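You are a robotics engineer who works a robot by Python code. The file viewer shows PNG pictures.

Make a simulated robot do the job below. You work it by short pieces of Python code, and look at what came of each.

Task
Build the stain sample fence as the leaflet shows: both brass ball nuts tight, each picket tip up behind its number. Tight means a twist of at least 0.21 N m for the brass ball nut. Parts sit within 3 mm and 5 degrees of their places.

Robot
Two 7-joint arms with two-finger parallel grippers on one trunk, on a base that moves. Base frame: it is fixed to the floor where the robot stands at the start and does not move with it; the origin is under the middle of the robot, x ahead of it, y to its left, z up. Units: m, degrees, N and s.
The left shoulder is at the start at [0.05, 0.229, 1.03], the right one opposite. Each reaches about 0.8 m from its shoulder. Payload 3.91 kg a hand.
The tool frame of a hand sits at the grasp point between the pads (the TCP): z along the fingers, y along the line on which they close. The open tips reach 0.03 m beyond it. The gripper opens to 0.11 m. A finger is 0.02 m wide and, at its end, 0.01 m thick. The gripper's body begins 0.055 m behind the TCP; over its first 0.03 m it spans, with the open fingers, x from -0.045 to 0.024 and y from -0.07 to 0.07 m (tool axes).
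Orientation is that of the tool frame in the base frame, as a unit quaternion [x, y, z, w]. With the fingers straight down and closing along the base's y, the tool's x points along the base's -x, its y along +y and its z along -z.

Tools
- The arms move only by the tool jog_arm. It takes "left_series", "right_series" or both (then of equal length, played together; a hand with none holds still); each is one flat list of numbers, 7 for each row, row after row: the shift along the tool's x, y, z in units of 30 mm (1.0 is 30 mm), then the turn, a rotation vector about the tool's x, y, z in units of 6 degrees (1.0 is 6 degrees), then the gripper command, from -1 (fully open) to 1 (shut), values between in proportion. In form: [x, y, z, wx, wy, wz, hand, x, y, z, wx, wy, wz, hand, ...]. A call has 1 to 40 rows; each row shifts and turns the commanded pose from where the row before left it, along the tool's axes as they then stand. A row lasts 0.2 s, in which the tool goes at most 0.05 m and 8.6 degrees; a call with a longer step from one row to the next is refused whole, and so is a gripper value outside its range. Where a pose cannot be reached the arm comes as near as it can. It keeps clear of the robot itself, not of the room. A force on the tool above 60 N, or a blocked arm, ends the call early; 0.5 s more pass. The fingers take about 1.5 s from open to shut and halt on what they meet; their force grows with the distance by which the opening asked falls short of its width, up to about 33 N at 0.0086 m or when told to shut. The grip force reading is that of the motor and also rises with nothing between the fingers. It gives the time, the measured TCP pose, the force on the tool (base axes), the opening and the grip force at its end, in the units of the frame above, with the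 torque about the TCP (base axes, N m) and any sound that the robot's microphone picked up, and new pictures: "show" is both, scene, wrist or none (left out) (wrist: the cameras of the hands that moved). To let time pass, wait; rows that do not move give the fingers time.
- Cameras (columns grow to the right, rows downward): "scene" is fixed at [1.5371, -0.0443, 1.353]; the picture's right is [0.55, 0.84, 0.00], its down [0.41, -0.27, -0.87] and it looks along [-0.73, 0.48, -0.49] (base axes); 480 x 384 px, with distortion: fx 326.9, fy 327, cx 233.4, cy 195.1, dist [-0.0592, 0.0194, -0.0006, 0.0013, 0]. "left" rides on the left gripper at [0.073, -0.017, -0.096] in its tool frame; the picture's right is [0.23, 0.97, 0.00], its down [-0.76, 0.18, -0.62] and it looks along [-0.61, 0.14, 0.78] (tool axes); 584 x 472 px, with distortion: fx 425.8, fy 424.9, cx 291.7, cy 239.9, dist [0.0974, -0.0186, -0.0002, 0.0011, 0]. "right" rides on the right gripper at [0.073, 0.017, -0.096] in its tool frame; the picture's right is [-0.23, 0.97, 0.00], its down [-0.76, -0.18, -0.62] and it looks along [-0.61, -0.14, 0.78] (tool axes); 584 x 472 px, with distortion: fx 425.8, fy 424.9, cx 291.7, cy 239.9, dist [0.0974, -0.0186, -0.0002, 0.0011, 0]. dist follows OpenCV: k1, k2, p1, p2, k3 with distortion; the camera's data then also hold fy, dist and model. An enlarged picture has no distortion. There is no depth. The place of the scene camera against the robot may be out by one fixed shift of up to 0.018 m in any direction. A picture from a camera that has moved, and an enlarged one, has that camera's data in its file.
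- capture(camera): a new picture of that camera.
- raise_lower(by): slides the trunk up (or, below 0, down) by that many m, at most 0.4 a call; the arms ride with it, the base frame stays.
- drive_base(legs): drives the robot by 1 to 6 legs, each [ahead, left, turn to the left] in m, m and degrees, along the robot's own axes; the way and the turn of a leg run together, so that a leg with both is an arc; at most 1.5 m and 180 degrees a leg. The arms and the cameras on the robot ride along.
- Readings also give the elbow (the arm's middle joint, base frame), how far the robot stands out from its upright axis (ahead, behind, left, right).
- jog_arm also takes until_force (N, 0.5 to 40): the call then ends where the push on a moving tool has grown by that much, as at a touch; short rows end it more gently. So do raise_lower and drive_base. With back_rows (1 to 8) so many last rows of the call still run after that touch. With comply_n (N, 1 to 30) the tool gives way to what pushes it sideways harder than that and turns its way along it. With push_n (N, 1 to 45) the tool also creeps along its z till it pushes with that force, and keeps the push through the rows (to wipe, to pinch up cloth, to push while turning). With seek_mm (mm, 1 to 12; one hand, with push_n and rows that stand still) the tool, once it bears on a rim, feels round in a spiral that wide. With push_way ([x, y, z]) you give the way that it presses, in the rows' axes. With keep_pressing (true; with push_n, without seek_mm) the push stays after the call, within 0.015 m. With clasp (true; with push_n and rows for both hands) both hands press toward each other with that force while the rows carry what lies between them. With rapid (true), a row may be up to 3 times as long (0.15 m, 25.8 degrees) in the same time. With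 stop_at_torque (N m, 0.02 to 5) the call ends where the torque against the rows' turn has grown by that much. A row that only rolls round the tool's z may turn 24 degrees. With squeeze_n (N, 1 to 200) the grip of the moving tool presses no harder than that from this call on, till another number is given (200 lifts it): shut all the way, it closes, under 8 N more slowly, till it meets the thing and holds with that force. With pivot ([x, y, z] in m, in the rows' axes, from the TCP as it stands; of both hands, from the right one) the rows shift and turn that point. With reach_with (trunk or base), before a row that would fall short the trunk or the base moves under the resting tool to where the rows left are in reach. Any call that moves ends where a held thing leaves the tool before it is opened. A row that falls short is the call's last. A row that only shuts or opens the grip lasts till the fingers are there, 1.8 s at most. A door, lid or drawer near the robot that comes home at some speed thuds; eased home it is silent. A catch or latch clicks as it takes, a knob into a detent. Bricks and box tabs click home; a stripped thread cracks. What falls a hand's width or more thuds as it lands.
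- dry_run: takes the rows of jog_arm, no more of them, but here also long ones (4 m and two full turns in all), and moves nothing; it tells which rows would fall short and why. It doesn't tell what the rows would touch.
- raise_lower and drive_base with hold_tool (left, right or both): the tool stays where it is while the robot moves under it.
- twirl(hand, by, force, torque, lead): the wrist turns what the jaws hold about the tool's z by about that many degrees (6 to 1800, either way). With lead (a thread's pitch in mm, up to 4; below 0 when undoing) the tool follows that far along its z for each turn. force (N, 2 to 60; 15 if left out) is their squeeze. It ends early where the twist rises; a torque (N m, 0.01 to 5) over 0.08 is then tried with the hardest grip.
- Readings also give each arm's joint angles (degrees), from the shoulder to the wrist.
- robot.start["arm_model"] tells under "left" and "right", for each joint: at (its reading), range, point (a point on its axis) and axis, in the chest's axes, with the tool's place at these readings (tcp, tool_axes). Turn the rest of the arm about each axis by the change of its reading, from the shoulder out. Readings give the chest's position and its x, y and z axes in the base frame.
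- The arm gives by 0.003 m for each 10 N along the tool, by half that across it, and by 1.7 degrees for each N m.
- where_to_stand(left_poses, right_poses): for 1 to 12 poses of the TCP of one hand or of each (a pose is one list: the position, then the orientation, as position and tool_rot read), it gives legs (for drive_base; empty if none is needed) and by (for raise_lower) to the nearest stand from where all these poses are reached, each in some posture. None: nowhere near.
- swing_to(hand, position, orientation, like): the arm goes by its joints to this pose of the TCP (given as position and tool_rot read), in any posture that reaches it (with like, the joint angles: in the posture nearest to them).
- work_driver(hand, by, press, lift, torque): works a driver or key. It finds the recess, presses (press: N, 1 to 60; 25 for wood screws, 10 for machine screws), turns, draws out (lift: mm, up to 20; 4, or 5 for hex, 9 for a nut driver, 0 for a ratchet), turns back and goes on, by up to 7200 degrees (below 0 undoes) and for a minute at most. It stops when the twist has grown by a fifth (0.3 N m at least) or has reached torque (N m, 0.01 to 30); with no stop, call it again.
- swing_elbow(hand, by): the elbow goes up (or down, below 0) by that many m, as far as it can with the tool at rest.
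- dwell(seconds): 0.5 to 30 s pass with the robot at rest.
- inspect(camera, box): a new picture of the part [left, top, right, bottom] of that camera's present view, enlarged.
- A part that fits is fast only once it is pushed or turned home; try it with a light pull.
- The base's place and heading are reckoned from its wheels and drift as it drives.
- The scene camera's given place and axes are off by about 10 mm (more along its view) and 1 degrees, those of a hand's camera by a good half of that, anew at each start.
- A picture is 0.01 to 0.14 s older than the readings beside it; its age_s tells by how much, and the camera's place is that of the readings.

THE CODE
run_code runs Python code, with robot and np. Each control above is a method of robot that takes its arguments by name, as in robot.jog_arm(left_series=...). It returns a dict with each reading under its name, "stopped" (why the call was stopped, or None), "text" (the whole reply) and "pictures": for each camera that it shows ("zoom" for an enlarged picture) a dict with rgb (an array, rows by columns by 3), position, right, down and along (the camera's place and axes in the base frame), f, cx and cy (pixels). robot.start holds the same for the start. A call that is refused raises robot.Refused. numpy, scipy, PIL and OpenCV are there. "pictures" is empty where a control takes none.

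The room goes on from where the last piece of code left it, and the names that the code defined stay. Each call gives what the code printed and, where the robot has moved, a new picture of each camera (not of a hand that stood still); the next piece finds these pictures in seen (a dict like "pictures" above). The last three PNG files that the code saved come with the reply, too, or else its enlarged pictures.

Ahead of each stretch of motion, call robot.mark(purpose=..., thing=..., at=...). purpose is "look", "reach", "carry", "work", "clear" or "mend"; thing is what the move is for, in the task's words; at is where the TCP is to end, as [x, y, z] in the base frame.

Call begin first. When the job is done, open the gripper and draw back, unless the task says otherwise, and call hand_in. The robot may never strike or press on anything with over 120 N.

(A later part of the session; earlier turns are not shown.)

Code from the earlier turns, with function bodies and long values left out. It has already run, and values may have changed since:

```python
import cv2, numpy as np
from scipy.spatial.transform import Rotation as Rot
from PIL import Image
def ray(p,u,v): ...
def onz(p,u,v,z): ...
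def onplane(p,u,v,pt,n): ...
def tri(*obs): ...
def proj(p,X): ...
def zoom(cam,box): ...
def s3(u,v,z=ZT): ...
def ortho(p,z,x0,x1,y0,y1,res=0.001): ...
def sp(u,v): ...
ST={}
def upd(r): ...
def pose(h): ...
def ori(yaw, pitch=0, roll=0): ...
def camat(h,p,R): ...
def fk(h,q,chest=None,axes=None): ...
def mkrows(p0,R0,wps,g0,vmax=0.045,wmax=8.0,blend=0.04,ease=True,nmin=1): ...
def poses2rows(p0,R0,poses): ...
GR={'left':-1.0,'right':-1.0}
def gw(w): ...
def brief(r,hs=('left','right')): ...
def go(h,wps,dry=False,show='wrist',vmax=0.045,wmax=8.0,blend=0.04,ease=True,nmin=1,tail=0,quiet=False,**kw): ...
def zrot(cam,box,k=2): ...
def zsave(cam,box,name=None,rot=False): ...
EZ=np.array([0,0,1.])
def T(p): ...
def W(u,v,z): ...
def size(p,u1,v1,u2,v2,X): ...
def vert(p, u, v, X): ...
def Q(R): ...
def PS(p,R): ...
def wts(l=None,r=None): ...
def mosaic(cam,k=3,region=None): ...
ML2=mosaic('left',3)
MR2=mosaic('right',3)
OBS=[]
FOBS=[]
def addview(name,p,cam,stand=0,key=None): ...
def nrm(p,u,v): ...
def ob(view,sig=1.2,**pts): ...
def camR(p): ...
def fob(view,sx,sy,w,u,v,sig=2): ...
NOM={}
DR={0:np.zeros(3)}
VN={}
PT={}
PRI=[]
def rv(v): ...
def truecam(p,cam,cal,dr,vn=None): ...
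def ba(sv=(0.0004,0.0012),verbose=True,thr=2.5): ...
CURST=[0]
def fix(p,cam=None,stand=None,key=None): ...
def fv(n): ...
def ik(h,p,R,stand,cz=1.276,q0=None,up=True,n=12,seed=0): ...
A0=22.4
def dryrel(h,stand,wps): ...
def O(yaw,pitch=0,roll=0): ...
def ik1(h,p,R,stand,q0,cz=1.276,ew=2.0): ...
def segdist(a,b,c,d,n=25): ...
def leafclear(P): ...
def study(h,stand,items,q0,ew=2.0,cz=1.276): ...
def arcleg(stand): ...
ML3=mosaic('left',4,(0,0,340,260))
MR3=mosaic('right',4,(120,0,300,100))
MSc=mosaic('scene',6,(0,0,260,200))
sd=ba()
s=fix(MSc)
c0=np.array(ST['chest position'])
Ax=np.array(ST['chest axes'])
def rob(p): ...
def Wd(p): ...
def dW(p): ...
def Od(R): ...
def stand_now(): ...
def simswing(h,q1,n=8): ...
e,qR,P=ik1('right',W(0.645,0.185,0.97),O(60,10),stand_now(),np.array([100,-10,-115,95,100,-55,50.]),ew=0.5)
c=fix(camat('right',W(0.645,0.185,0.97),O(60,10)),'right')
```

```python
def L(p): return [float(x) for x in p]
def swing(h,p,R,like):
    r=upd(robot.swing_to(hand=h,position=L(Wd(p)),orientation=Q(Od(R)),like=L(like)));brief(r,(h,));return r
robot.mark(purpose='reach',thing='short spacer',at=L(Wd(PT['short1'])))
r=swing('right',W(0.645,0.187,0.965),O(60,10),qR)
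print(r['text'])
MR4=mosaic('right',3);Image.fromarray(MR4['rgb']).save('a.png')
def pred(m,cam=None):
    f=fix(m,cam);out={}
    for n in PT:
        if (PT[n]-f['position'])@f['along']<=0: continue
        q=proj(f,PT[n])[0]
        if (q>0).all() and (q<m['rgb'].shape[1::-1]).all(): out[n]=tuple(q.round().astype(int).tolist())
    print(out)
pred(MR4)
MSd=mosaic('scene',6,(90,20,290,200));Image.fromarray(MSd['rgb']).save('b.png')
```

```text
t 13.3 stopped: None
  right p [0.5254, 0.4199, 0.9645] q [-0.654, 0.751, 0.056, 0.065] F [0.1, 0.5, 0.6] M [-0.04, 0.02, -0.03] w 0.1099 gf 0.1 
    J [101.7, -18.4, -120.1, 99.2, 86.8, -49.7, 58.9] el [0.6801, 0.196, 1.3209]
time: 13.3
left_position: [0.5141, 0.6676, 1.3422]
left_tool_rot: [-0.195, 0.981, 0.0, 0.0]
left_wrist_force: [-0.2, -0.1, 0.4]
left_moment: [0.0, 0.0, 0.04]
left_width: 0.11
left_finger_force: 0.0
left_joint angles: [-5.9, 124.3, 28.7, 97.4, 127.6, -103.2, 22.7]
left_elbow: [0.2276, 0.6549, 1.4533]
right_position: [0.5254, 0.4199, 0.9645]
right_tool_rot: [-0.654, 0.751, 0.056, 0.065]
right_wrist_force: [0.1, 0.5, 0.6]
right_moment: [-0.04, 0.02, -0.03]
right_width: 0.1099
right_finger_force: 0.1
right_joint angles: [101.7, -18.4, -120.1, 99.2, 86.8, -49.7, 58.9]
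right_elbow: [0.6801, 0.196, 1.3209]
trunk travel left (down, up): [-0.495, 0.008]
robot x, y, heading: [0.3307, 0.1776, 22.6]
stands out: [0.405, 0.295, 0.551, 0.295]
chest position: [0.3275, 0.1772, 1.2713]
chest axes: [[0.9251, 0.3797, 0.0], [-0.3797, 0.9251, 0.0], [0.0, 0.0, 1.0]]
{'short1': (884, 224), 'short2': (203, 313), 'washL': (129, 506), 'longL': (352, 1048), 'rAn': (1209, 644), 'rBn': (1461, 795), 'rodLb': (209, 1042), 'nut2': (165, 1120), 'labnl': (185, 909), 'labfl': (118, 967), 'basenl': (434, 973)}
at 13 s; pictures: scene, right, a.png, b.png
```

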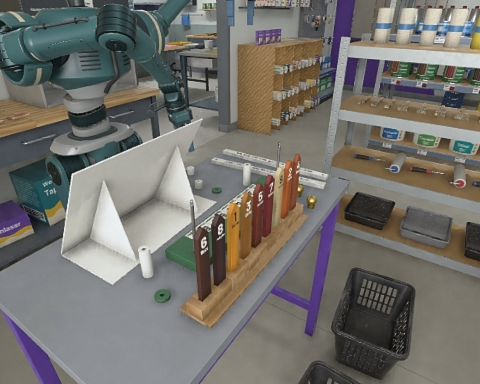

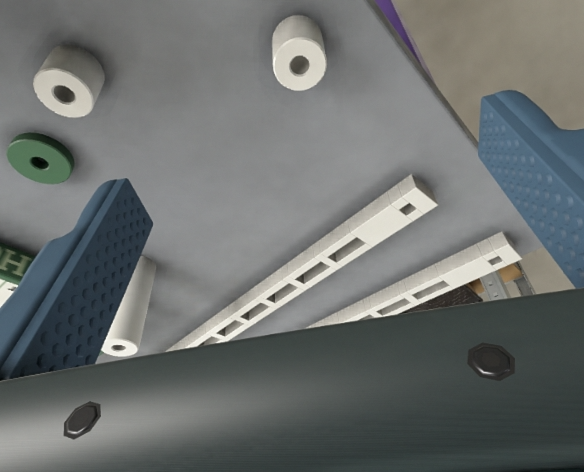

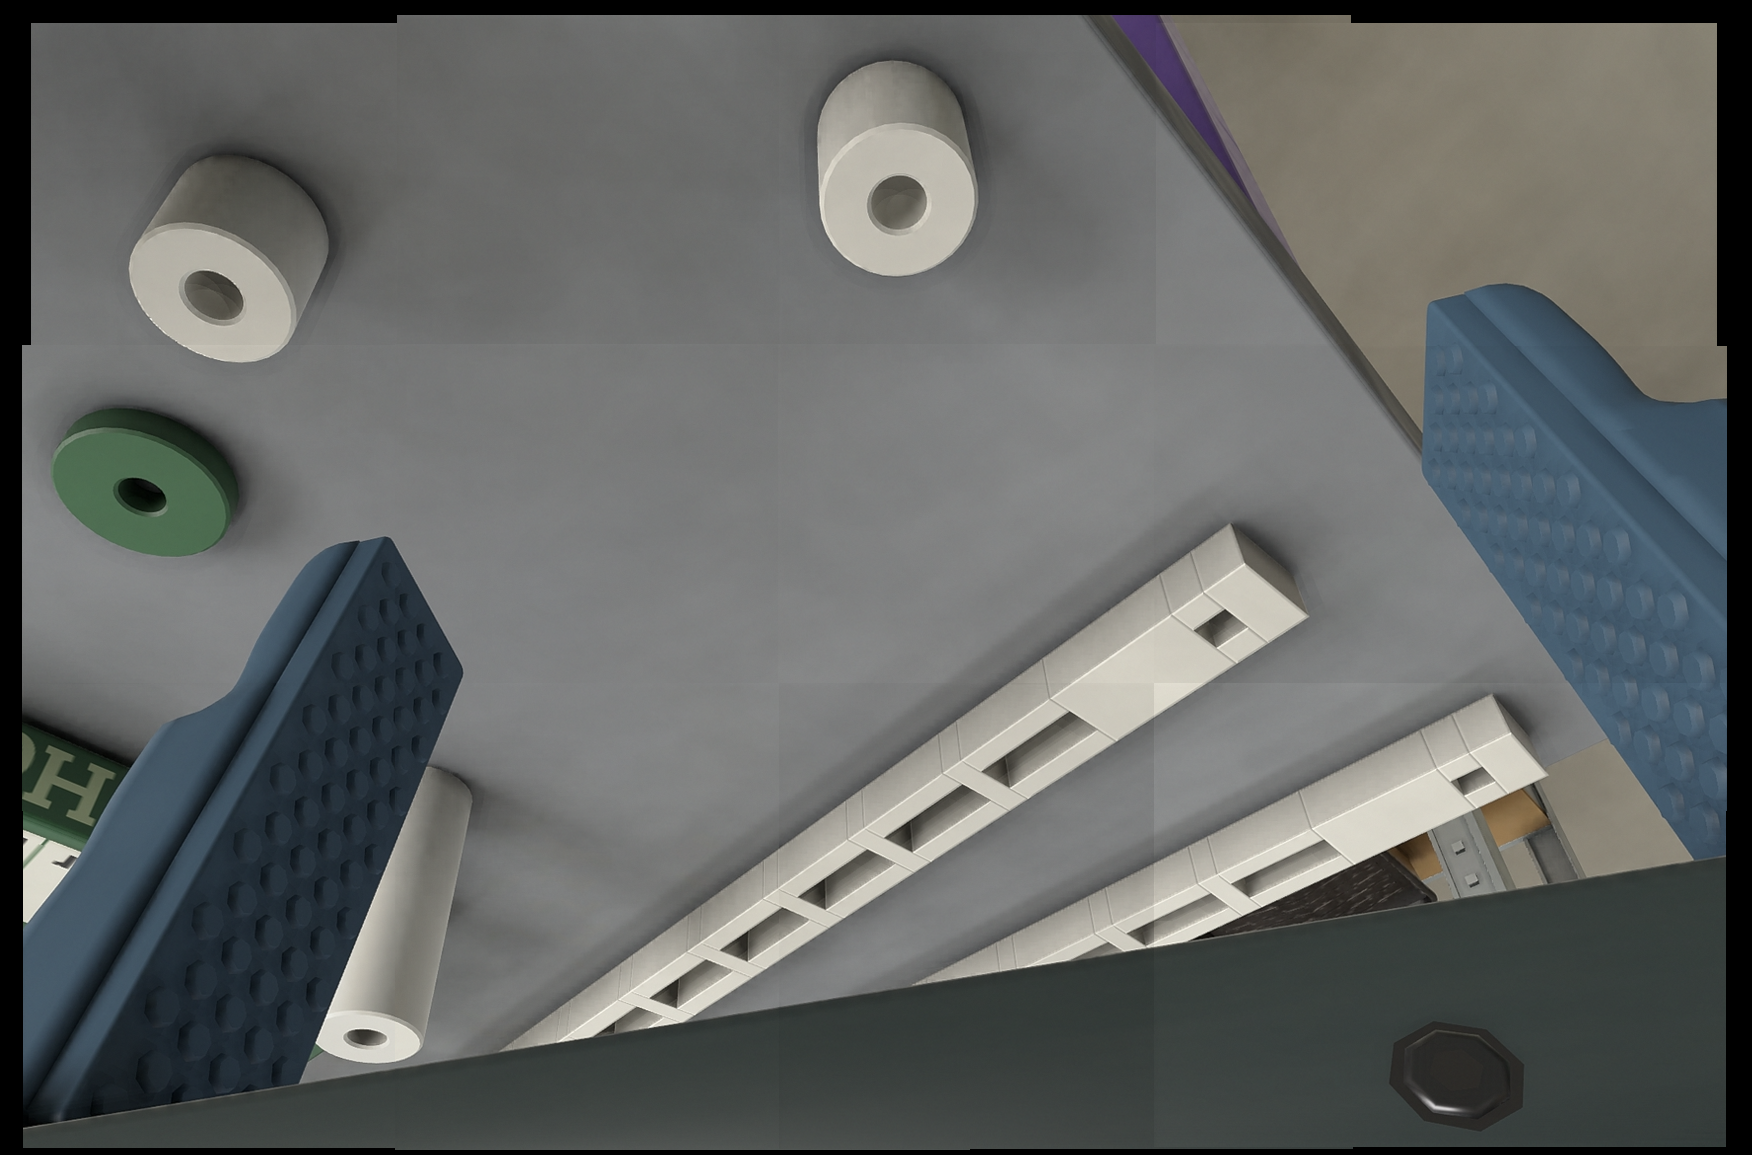

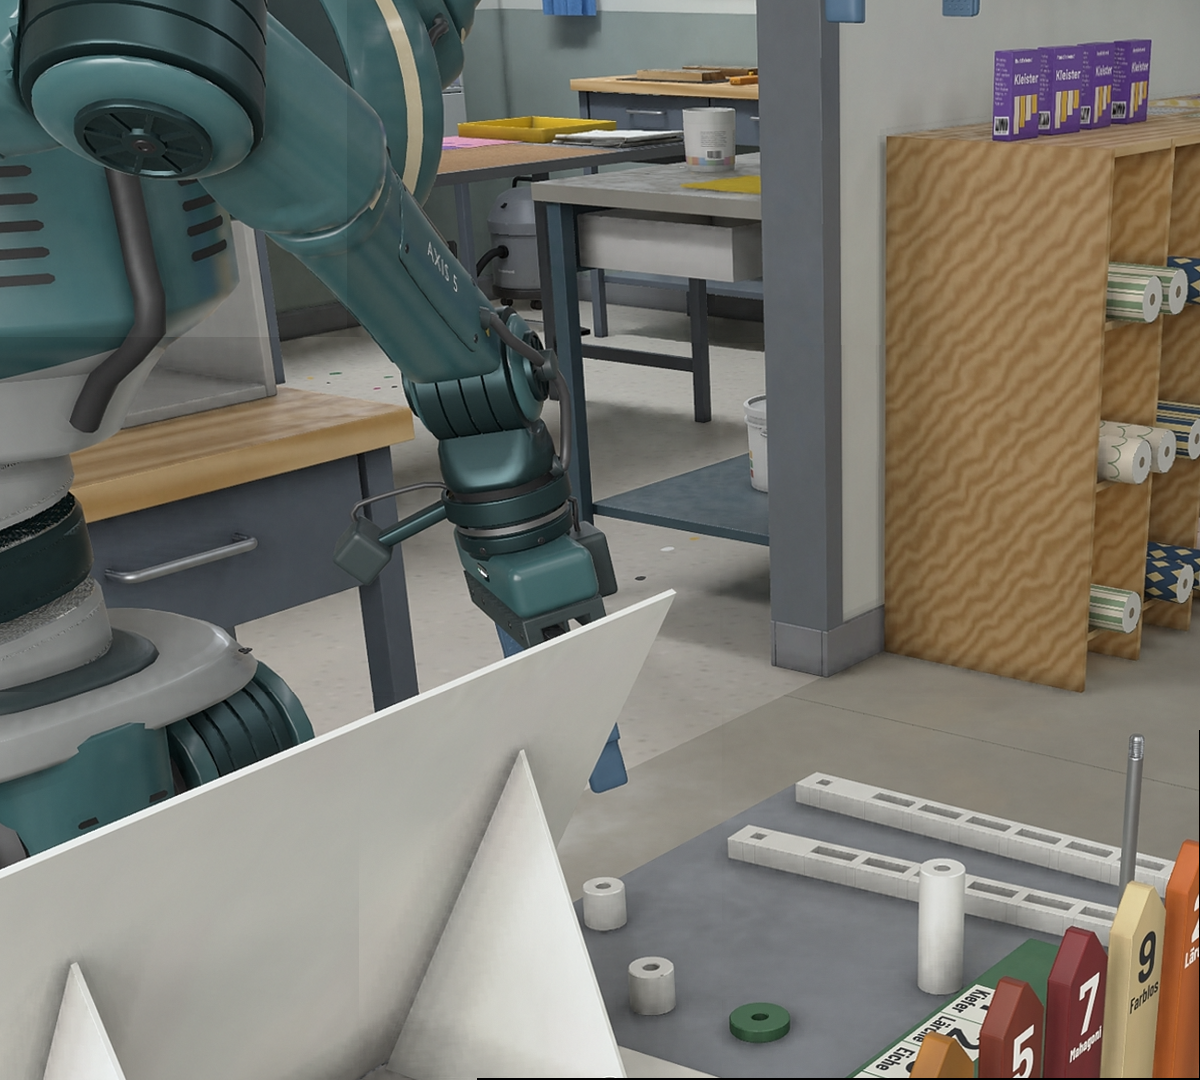

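```python
addview('MR4',MR4,'right',1,'r4')
ob('MR4',short1=(898,202),short2=(213,296),washL=(141,496),longL=(367,1037),rAn=(1218,629),rBn=(1472,781))
OBS[:]=[o for o in OBS if (o[0],o[1]) not in(('MR2','labnl'),('LF','ltr'))]
fob('MR4',-1,1,.11,1422,468)
sd=ba()
for n in('short1','short2','washL','longL','rAn','rAf','rodLt','rodLb','nut1','p4'): print(n,T(PT[n]).round(4),(sd[n]*1000).round(1))
print(VN['r4']*1000)
m=fv('MR4');X=PT['short1']
print('dia',np.linalg.norm(onz(m,820,205,X[2])-onz(m,977,198,X[2])),'hole',np.linalg.norm(onz(m,872,204,X[2])-onz(m,926,201,X[2])),np.linalg.norm(onz(m,867,204,X[2])-onz(m,931,201,X[2])))
o=m['position'];dirh=X-o;dirh[2]=0;dirh/=np.linalg.norm(dirh)
print('bottom',vert(m,888,60,X-dirh*0.013), 'top edge',vert(m,894,123,X-dirh*0.013))
cs=[onz(m,*uv,PT['rAn'][2]) for uv in[(1194,630),(1222,610),(1244,627),(1216,648)]];print('hole',[np.linalg.norm(cs[i]-cs[i-1]) for i in range(4)])
cs=[onz(m,*uv,PT['rAn'][2]) for uv in[(980,773),(1073,712),(1096,728),(1003,789)]];print('slot',[np.linalg.norm(cs[i]-cs[i-1]) for i in range(4)],np.linalg.norm(np.mean(cs,0)-PT['rAn']))
cs=[onz(m,*uv,PT['rAn'][2]) for uv in[(1245,564),(1309,616)]];print('w',np.linalg.norm(cs[0]-cs[1]),np.linalg.norm(np.mean(cs,0)-PT['rAn']),'bottom',vert(m,1230,524,cs[0]))
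```

```text
rms 0.5561078724119698 finger [ 0.4 -0.5 -0.2 -0.  -0.4  0.7 -0.2 -0.1  0.6 -0.6 -0.1 -0.4  0.1  1. ]
left [ 2.5 -1.7 -2.4] [ 0.43  0.83 -0.54] sd [0.4 1.3 1.7] [0.12 0.15 0.09]
right [-2.5  2.6  3.2] [-0.68 -0.07  0.52] sd [0.4 1.1 1.6] [0.13 0.13 0.07]
scene [-8.3 -5.5 10.2] [-0.49  0.87  0.6 ] sd [3.9 2.7 3.6] [0.11 0.17 0.12]
fing [0.0095 0.0289 0.0012] drift {0: array([0., 0., 0.]), 1: array([0. , 2.7, 1.3])}
short1 [0.653  0.207  0.8466] [1.4 1.1 1.9]
short2 [0.7462 0.1377 0.8466] [1.6 1.2 1.9]
washL [0.8134 0.1493 0.8298] [1.8 1.3 2. ]
longL [0.8697 0.2493 0.8971] [1.8 1.4 2. ]
rAn [0.6731 0.3414 0.8365] [1.5 1.3 2. ]
rAf [1.0915 0.3718 0.8366] [2.4 1.9 2.1]
rodLt [0.9822 0.2538 0.9966] [2.  1.6 2. ]
rodLb [0.9815 0.2537 0.8515] [2.  1.6 2.1]
nut1 [1.1161 0.2264 0.8469] [2.4 1.9 2.1]
p4 [1.0922 0.1328 1.0254] [2.3 1.9 2.1]
[ 0.205   0.0329  0.1289  0.5731 -0.132  -0.5681]
dia 0.025634966373247248 hole 0.008824240506995493 0.010456822566393673
bottom [0.5205 0.4279 0.8235] top edge [0.5208 0.4278 0.8471]
hole [np.float64(0.00910516482337843), np.float64(0.008263945906624043), np.float64(0.008675660180707057), np.float64(0.008624527396692278)]
slot [np.float64(0.009840220641630235), np.float64(0.03202735305179342), np.float64(0.009320720656790793), np.float64(0.03257360297828684)] 0.05796955755523435
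w 0.025409031113557266 0.016376570798591936 bottom [0.4834 0.5538 0.8226]
at 13 s; pictures: none, as the robot has not moved
```

```python
ML4=mosaic('left',4,(0,0,340,260))
g0=cv2.cvtColor(ML3['rgb'],cv2.COLOR_RGB2GRAY).astype(np.float32);g1=cv2.cvtColor(ML4['rgb'],cv2.COLOR_RGB2GRAY).astype(np.float32)
for n in('longL','rAf','rBf','labfl','nut2'):
    a=proj(fix(ML3),PT[n])[0];b=proj(fix(ML4),PT[n])[0];u,v=a.astype(int)
    sh,_=cv2.phaseCorrelate(g0[v-48:v+48,u-48:u+48].copy(),g1[v-48:v+48,u-48:u+48].copy(),cv2.createHanningWindow((96,96),cv2.CV_32F))
    print(n,'pred',(b-a).round(2),'seen',np.round(sh,2))
print(ML3['position'],ML4['position'],np.degrees(Rot.from_matrix(camR(ML4)@camR(ML3).T).as_rotvec()))
def mount(m):
    h=m['cam'];p=np.array(m['st'][h+'_position']);R=Rot.from_quat(m['st'][h+'_tool_rot'])
    return R.inv().apply(m['position']-p)*1000,np.degrees(Rot.from_matrix(R.as_matrix().T@camR(m)@NOM[h][1].T).as_rotvec())
for m in(ML2,ML3,ML4,MR2,MR3,MR4): print(m['cam'],*mount(m))
```

```text
longL pred [ 0.91 -1.93] seen [ 0.05 -1.99]
rAf pred [ 0.46 -1.94] seen [-0.   -1.75]
rBf pred [ 0.37 -1.9 ] seen [-0.31 -1.72]
labfl pred [ 0.8  -1.96] seen [ 0.05 -1.81]
nut2 pred [ 0.64 -1.98] seen [ 0.02 -1.8 ]
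[0.4558 0.6246 1.4373] [0.4558 0.6244 1.4378] [ 0.0236 -0.0418  0.0144]
left [ 72.0319 -15.7627 -96.6319] [ 0.1257 -0.0056  0.0403]
left [ 71.0999 -16.4596 -95.4   ] [0.0197 0.0073 0.1284]
left [ 70.3895 -17.6195 -95.6   ] [ 0.0138 -0.0404  0.114 ]
right [ 73.5485  17.6417 -96.1116] [0.0375 0.0009 0.1974]
right [ 72.0819  19.1141 -95.3914] [-0.0092 -0.0615  0.0896]
right [ 71.7177  17.4103 -96.3012] [-0.0543 -0.0512 -0.0937]
at 13 s; pictures: 189_zoom.png, 190_zoom.png, 191_zoom.png
```

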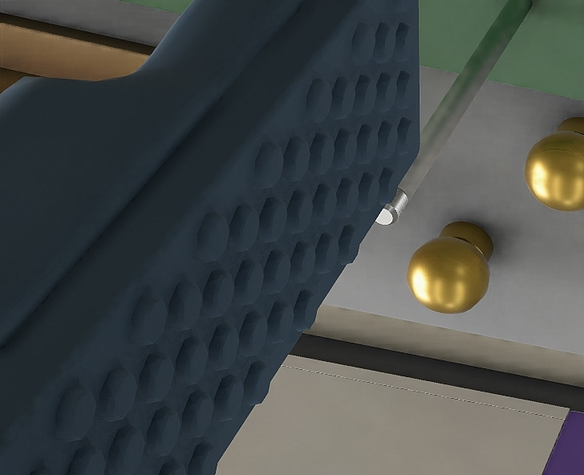

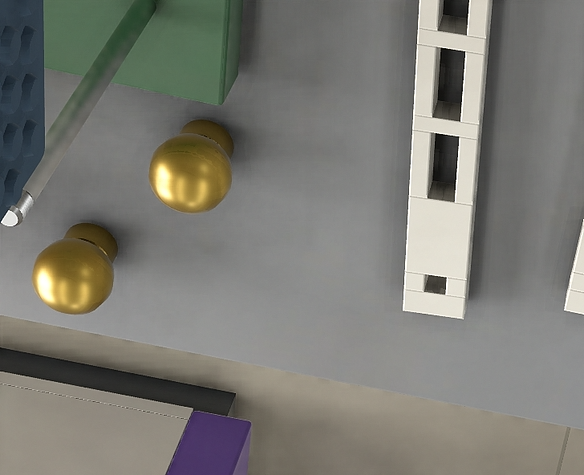

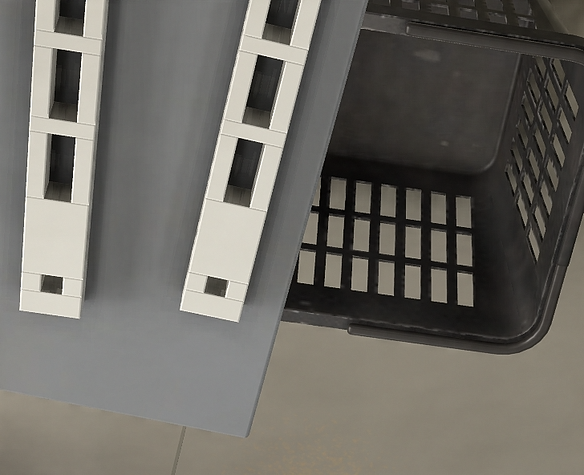

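```python
def tcp_from(c,h):
    R=camR(c)@NOM[h][1].T;return np.array(c['position'])-R@NOM[h][0],Rot.from_matrix(R)
def pose(h):
    return tcp_from(robot.capture(camera=h)['pictures'][h],h)
def tpose(h):
    p,R=pose(h);return dW(p),Rot.from_euler('z',DR[CURST[0]][2])*R
def mv(h,wps,**kw):
    return go(h,[(Wd(w[0]),Od(w[1]))+tuple(w[2:]) for w in wps],**kw)
def grip(h,g,n=1,**kw):
    r=upd(robot.jog_arm(**{h+'_series':[0,0,0,0,0,0,float(g)]*n},**kw));GR[h]=g;brief(r,(h,));return r
sd=ba(sv=(0.0002,0.0004))
X=PT['short1'].copy();print(T(X));X[2]-=0.012
R=O(60,10);zt=R.apply([0,0,1]);G=X-zt*0.0225;print(T(G))
mv('right',[(G-zt*0.04,R,gw(0.055)),(G,R)],dry=True)
```

```text
rms 0.6124017333881983 finger [ 0.4 -0.4 -0.  -0.  -0.6  0.9 -0.1 -0.4  0.7 -0.8 -0.2 -0.4  0.   1.1]
left [ 2.6 -1.8 -3.3] [ 0.33  0.82 -0.53] sd [0.4 1.2 1.4] [0.1  0.12 0.08]
right [-2.4  2.7  2.2] [-0.77 -0.11  0.49] sd [0.3 1.1 1.3] [0.09 0.11 0.06]
scene [-7.1 -5.9  7.1] [-0.5   0.85  0.59] sd [3.7 2.5 3.1] [0.1  0.16 0.12]
fing [0.0095 0.0286 0.0014] drift {0: array([0., 0., 0.]), 1: array([0.8, 3.2, 1.9])}
[0.6536 0.2068 0.8472]
[0.6516 0.2034 0.8574]
4 rows; every row is in reach
at 13 s; pictures: scene
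```

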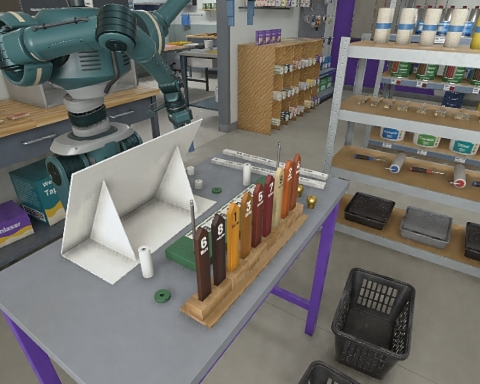

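```python
r=mv('right',[(G-zt*0.04,R,gw(0.055)),(G,R)],vmax=0.03)
MR5=mosaic('right',3,(100,40,500,340));Image.fromarray(MR5['rgb']).save('a.png');pred(MR5)
```

```text
t 15.0 stopped: None
  right p [0.5251, 0.4338, 0.8565] q [-0.654, 0.751, 0.057, 0.068] F [0.3, 0.1, 0.0] M [-0.01, -0.01, 0.04] w 0.0551 gf 0.1 
    J [73.2, -16.4, -120.7, 83.9, 65.8, -57.2, 53.1] el [0.6778, 0.1858, 1.1797]
  err [ 0.0144  0.8231 -1.4882] [ 0.2169 -0.2115 -0.2838]
{'short1': (603, 495)}
at 15 s; pictures: scene, right, a.png
```

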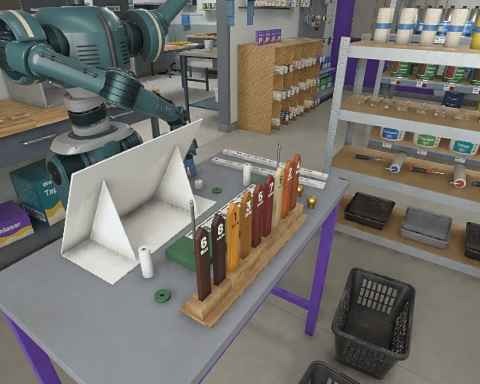

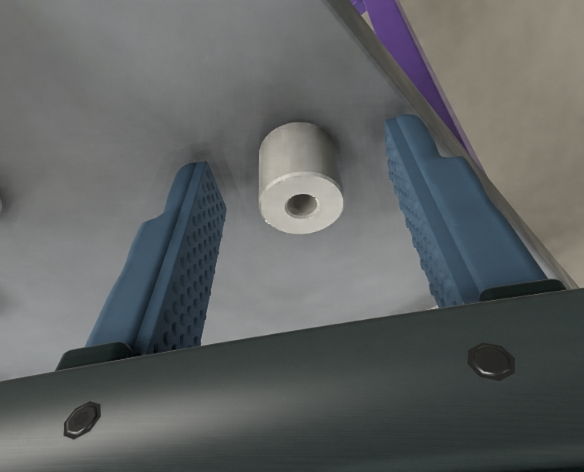

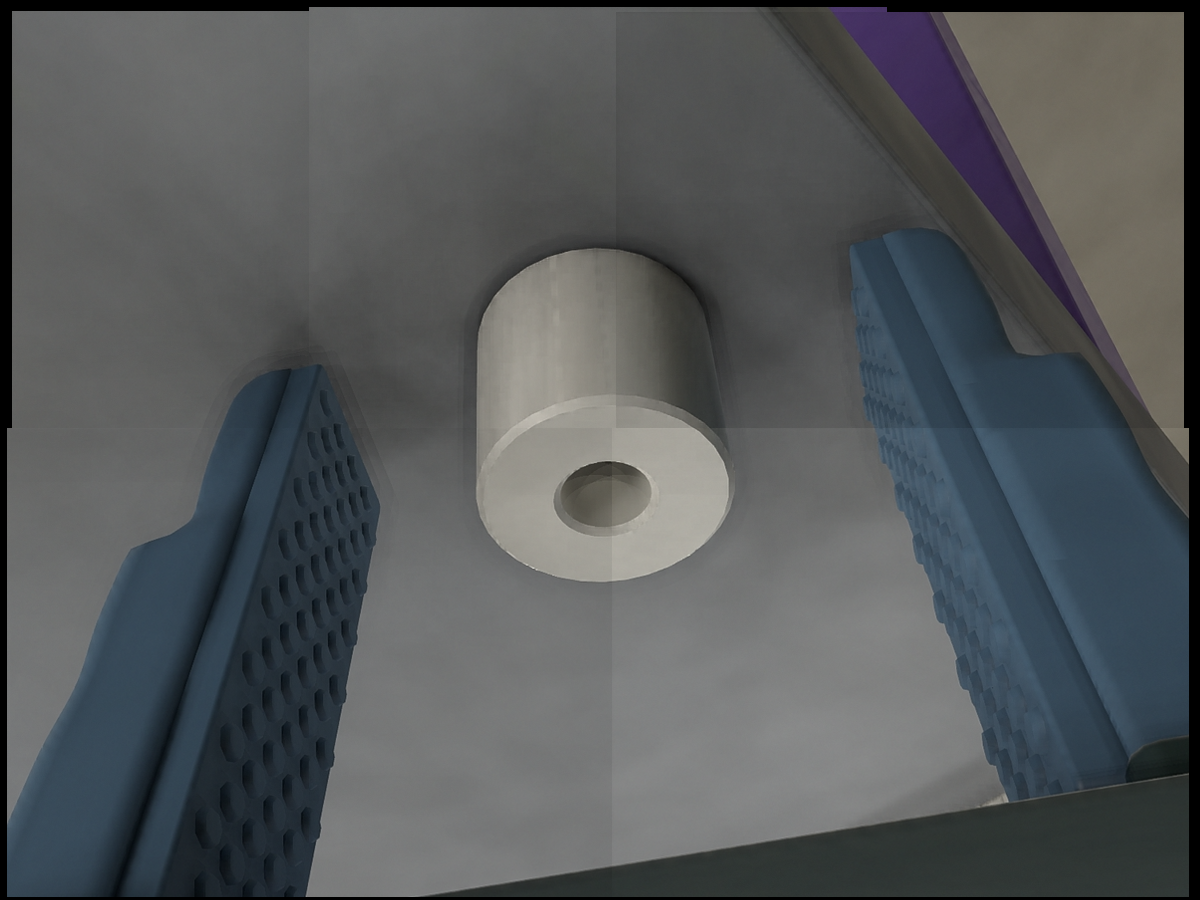

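```python
addview('MR5',MR5,'right',1,'r5');ob('MR5',sig=1.5,short1=(606,498))
fob('MR5',1,-1,.0551,322,365);fob('MR5',-1,-1,.0551,380,507);fob('MR5',1,1,.0551,850,245)
sd=ba(sv=(0.0002,0.0004))
r=grip('right',1.0,squeeze_n=20)
MR6=mosaic('right',4,(200,90,400,270));Image.fromarray(MR6['rgb']).save('a.png')
```

```text
rms 0.6122804409978528 finger [ 0.3 -0.2  0.  -0.2 -0.5  0.9  0.3  0.3  0.9 -0.5 -0.  -0.3  0.2  1.6 -0.4 -0.4 -0.4 -1.4 -0.   0.3]
left [ 2.5 -1.3 -3.1] [ 0.35  0.82 -0.51] sd [0.3 1.  1.2] [0.09 0.11 0.08]
right [-2.4  3.   2.3] [-0.76 -0.11  0.52] sd [0.3 0.9 1.2] [0.08 0.1  0.06]
scene [-7.6 -6.   7.2] [-0.49  0.87  0.6 ] sd [3.6 2.4 3. ] [0.1  0.16 0.11]
fing [0.0095 0.0278 0.0011] drift {0: array([0., 0., 0.]), 1: array([0.9, 3. , 1.9])}
t 16.7 stopped: None
  right p [0.5251, 0.4338, 0.8565] q [-0.654, 0.751, 0.057, 0.068] F [-0.2, 0.0, 0.7] M [0.01, -0.01, 0.0] w 0.0237 gf 19.0 
    J [73.3, -16.4, -120.7, 84.0, 65.8, -57.2, 53.2] el [0.6778, 0.1858, 1.1797]
at 17 s; pictures: scene, right, a.png
```

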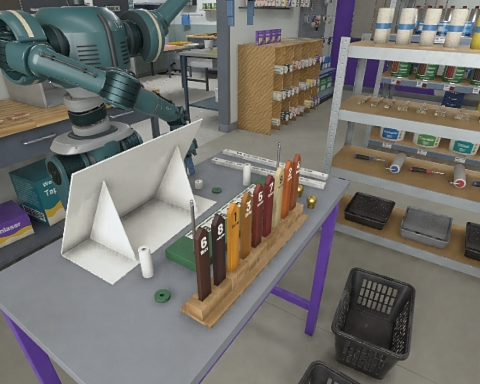

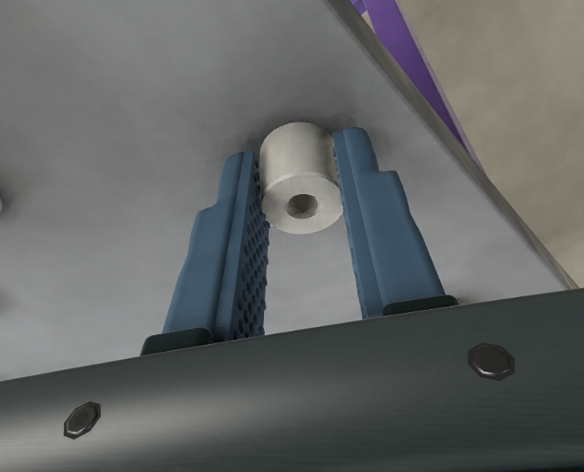

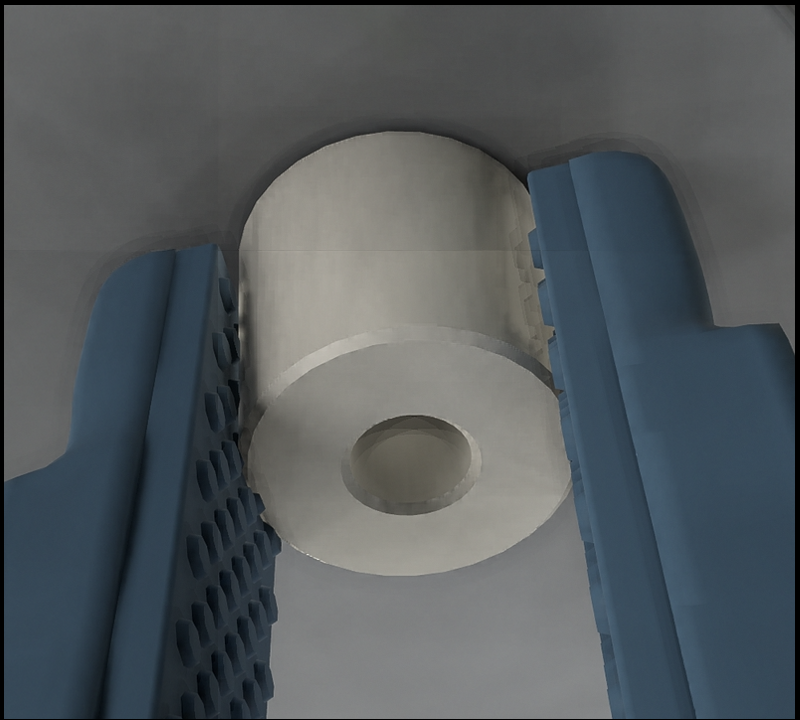

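```python
HELD={}
def hold(h,m,X,axis=EZ):
    # store point X (true world) and axis in the camera's own frame
    f=fix(m,h);Rm=camR(f);HELD[h]=(Rm.T@(X-f['position']),Rm.T@axis)
def held(h,c=None):
    c=c or robot.capture(camera=h)['pictures'][h];f=fix(c,h);Rm=camR(f);return f['position']+Rm@HELD[h][0],Rm@HELD[h][1]
def intool(h):
    c=robot.capture(camera=h)['pictures'][h];X,a=held(h,c);p,R=tcp_from(c,h);p=dW(p);R=Rot.from_euler('z',DR[CURST[0]][2])*R
    return R.inv().apply(X-p),R.inv().apply(a)
X=onz(fix(MR6),411,464,PT['short1'][2]);hold('right',MR6,X);print(intool('right'),T(X),T(PT['short1']))
for u in(1.06,1.075,1.09,1.105): wts(l=[PS(W(u,0.27,1.08),O(0))],r=[PS(W(u,-0.19,1.08),O(0))])
p,R=tpose('right')
wp=[(p+EZ*0.08,R),(W(0.68,0.15,1.14),O(55,10)),(W(0.76,0.03,1.18),O(45,10)),(W(0.865,-0.108,1.17),O(40,10))]
mv('right',wp,dry=True)
```

```text
(array([-0.0021,  0.0003,  0.0087]), array([-0.1782, -0.0032, -0.984 ])) [0.6535 0.2071 0.8477] [0.6537 0.2068 0.8477]
legs: [[0.075, 0.0, 0.0]]; by: -0.1
legs: None; by: None
legs: None; by: None
legs: None; by: None
16 rows; every row is in reach
at 17 s; pictures: scene
```

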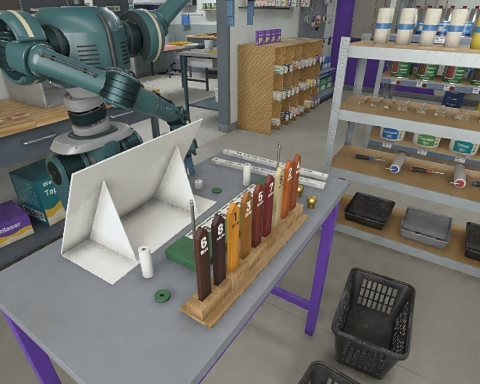

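```python
RODR=onz(fv('MS'),489,451,PT['rodLt'][2]);print(T(RODR))
robot.mark(purpose='carry',thing='short spacer',at=L(Wd(RODR-EZ*0.04)))
r=mv('right',wp)
MR7=mosaic('right',3);Image.fromarray(MR7['rgb']).save('a.png');pred(MR7)
```

```text
[ 0.9819 -0.1662  0.9978]
t 20.5 stopped: None
  right p [0.8431, 0.2257, 1.1705] q [-0.516, 0.853, 0.047, 0.071] F [-0.1, -0.3, 0.2] M [0.01, 0.01, -0.01] w 0.0233 gf 19.1 
    J [97.6, 40.0, -85.2, 97.5, 94.3, -89.4, 18.1] el [0.7585, -0.0934, 1.3123]
  err [ 1.7919 -0.9568  2.9899] [-0.0277  0.2304  0.0337]
{'washL': (1635, 4), 'rAf': (1479, 730), 'rodLb': (1489, 528), 'rodLt': (1640, 802), 'nut1': (1233, 699), 'nut2': (1395, 643), 'lfoot': (1391, 47), 'labnl': (1554, 369), 'labfl': (1470, 450), 'basenl': (1683, 414), 'rBf': (1593, 746), 'p4': (1184, 959), 'p2': (1069, 930), 'p9': (943, 898), 'p7': (804, 862), 'p5': (651, 824), 'p3': (483, 779), 'p1': (292, 732), 'p8': (85, 675)}
at 20 s; pictures: scene, right, a.png
```

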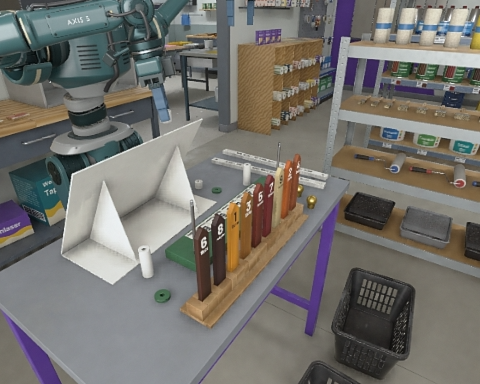

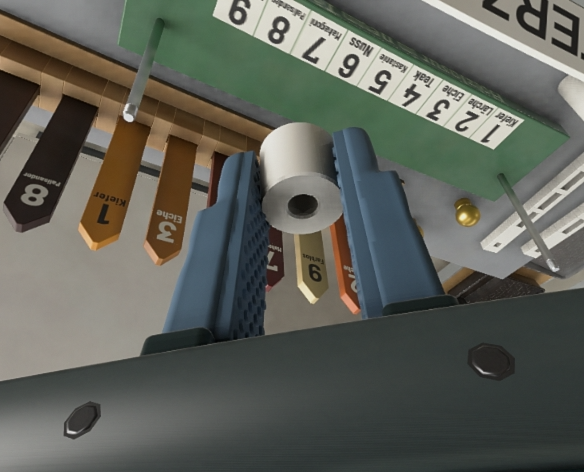

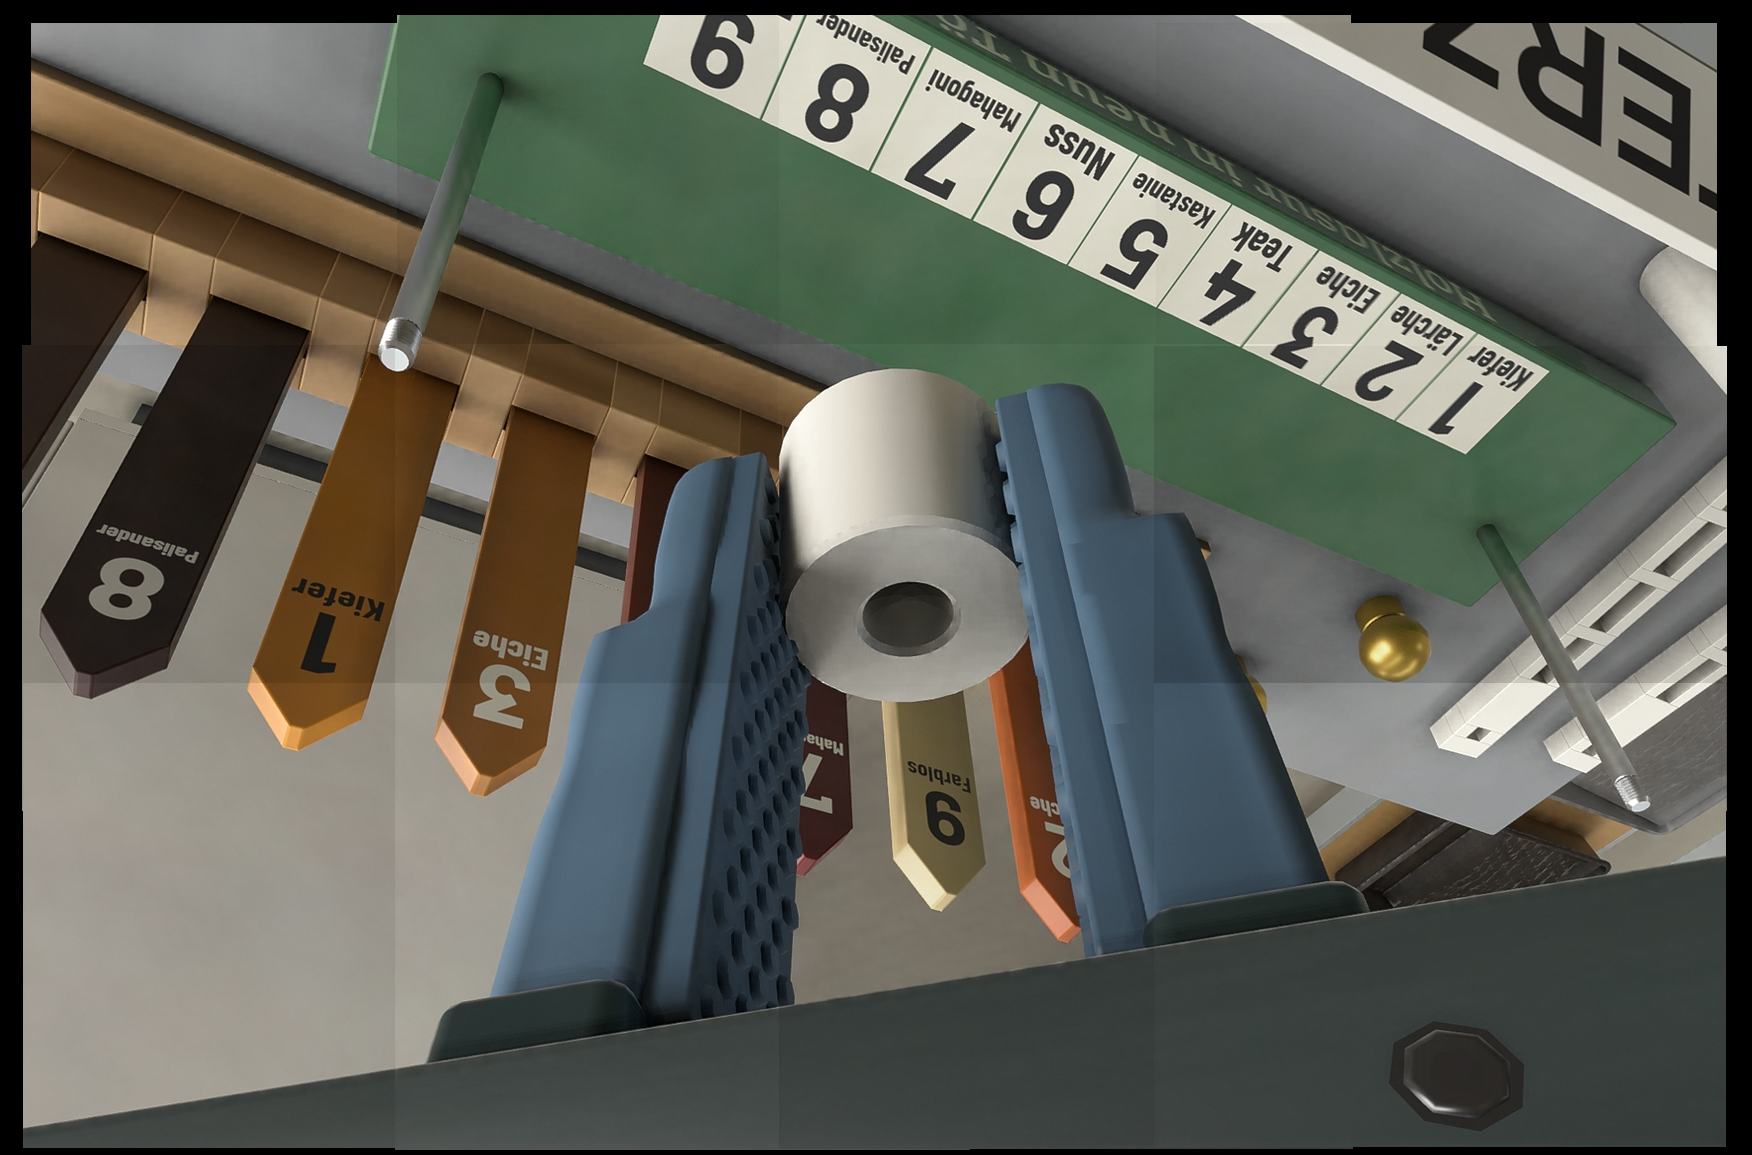

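```python
addview('MR7',MR7,'right',1,'r7')
ob('MR7',rodRt=(396,360),rodLt=(1639,804),nut2=(1394.5,647),rAf=(1479,735),labnl=(1550,371),labfl=(1466,454),labfr=(644,63),p8=(84,687),p1=(291,742),p3=(481,789),p9=(939,905),p2=(1066,936))
ob('MR7',sig=2,rodRb=(490,86),rodLb=(1487,533))
ob('MS',sig=1.0,rodRt=(489,451.5));ob('MS',sig=3,rodRb=(509,772))
ob('MR2',sig=4,p4=(1160,414),p2=(1101,420),p9=(1040,427),p7=(977,432),p5=(915,440),p3=(851,446),p1=(786,454),p8=(721,460),p6=(654,467))
ob('MR3',sig=2,p4=(527,153),p2=(391,124),p9=(243,93),p7=(79,58))
PRI.append(lambda P:np.array([P['rodRt'][2]-P['rodLt'][2],P['rodRb'][2]-P['rodLb'][2],*(P['rodRb'][:2]-P['rodRt'][:2]),np.linalg.norm(P['rodRt']-P['rodLt'])-np.linalg.norm(P['rAn']-P['rAf'])])/0.0003)
sd=ba(sv=(0.0002,0.0004))
for n in('short2','rodLt','rodRt','rodLb','rodRb','nut1','p4','p1'): print(n,T(PT[n]).round(4),(sd[n]*1000).round(1))
l=fv('ML2');print('edge',T(onz(l,1451,204,0.823)),T(onz(l,30,403,0.823)))
c=T(dW(np.array(ST['chest position'])));print('chest',c,ST['robot x, y, heading'],np.degrees(DR[1][2]))
```

```text
rms 0.6528399941229844 finger [ 0.1 -0.  -0.1  0.1 -0.5  0.4  0.1  0.1  0.7 -0.8  0.2  0.1  0.2  2.  -0.2 -0.7 -0.4 -1.5  0.1  0.5]
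left [ 2.2 -2.6 -1.5] [ 0.3   0.96 -0.58] sd [0.3 0.8 1. ] [0.07 0.08 0.06]
right [-2.6  1.9  4. ] [-0.73 -0.03  0.46] sd [0.2 0.7 0.9] [0.07 0.07 0.05]
scene [-2.6 -5.4  6.6] [-0.54  0.69  0.5 ] sd [2.1 1.8 2.1] [0.07 0.1  0.1 ]
fing [0.0095 0.0297 0.001 ] drift {0: array([0., 0., 0.]), 1: array([1. , 3.4, 1.6])}
short2 [0.7477 0.1383 0.8456] [0.9 0.7 1.2]
rodLt [0.9841 0.2551 0.9958] [1.1 1.  1.3]
rodRt [ 0.984  -0.1655  0.9959] [1.2 0.8 1.3]
rodLb [0.9839 0.2551 0.85  ] [1.2 1.  1.3]
rodRb [ 0.9839 -0.1657  0.8499] [1.2 0.9 1.4]
nut1 [1.1185 0.2281 0.8462] [1.4 1.2 1.4]
p4 [1.0953 0.1341 1.0254] [1.4 1.3 1.4]
p1 [ 1.0916 -0.1657  1.0259] [1.4 1.  1.3]
edge [0.6194 0.4753 0.823 ] [ 0.6156 -0.2302  0.823 ]
chest [0.3726 0.0397 1.2757] [0.3307, 0.1776, 22.6] 0.0943461930589385
at 20 s; pictures: none, as the robot has not moved
```

```python
r=upd(robot.drive_base(legs=[[0.116,-0.060,0.0]]));print(r['text'])
CURST[0]=2;DR[2]=DR[1].copy()
MR8=mosaic('right',3);Image.fromarray(MR8['rgb']).save('a.png');pred(MR8)
ML5=mosaic('left',3,(0,0,400,260));Image.fromarray(ML5['rgb']).save('b.png');pred(ML5)
```

```text
time: 22.3
left_position: [0.6448, 0.6541, 1.3423]
left_tool_rot: [-0.194, 0.981, 0.0, 0.0]
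left_wrist_force: [0.5, 0.4, 0.7]
left_moment: [-0.01, -0.04, 0.03]
left_width: 0.11
left_finger_force: 0.1
left_joint angles: [-5.9, 124.0, 28.5, 98.0, 127.4, -102.8, 22.9]
left_elbow: [0.3529, 0.6426, 1.4548]
right_position: [0.9711, 0.2129, 1.1706]
right_tool_rot: [-0.515, 0.853, 0.046, 0.072]
right_wrist_force: [-0.7, 0.0, -0.1]
right_moment: [0.01, 0.02, -0.01]
right_width: 0.0233
right_finger_force: 19.4
right_joint angles: [97.6, 39.9, -85.2, 97.5, 94.3, -89.4, 18.1]
right_elbow: [0.8902, -0.1058, 1.3097]
trunk travel left (down, up): [-0.495, 0.008]
robot x, y, heading: [0.4573, 0.1651, 22.4]
stands out: [0.541, 0.295, 0.553, 0.476]
chest position: [0.4558, 0.164, 1.2753]
chest axes: [[0.9258, 0.378, 0.0005], [-0.378, 0.9258, -0.0003], [-0.0006, 0.0001, 1.0]]
{'rAf': (1751, 626), 'nut1': (1502, 584), 'nut2': (1692, 517), 'p4': (1559, 832), 'p2': (1444, 793), 'p9': (1318, 750), 'p7': (1178, 701), 'p5': (1024, 647), 'p3': (846, 587), 'p1': (645, 518), 'p8': (421, 436), 'p6': (160, 349), 'rodRt': (848, 1)}
{'rAf': (765, 487), 'rodLb': (551, 232), 'rodLt': (474, 363), 'nut1': (475, 477), 'nut2': (577, 385), 'labnl': (471, 46), 'labfl': (466, 150), 'basenl': (645, 72), 'rBf': (898, 489), 'p4': (112, 593)}
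at 22 s; pictures: scene, right, left, a.png, b.png
```

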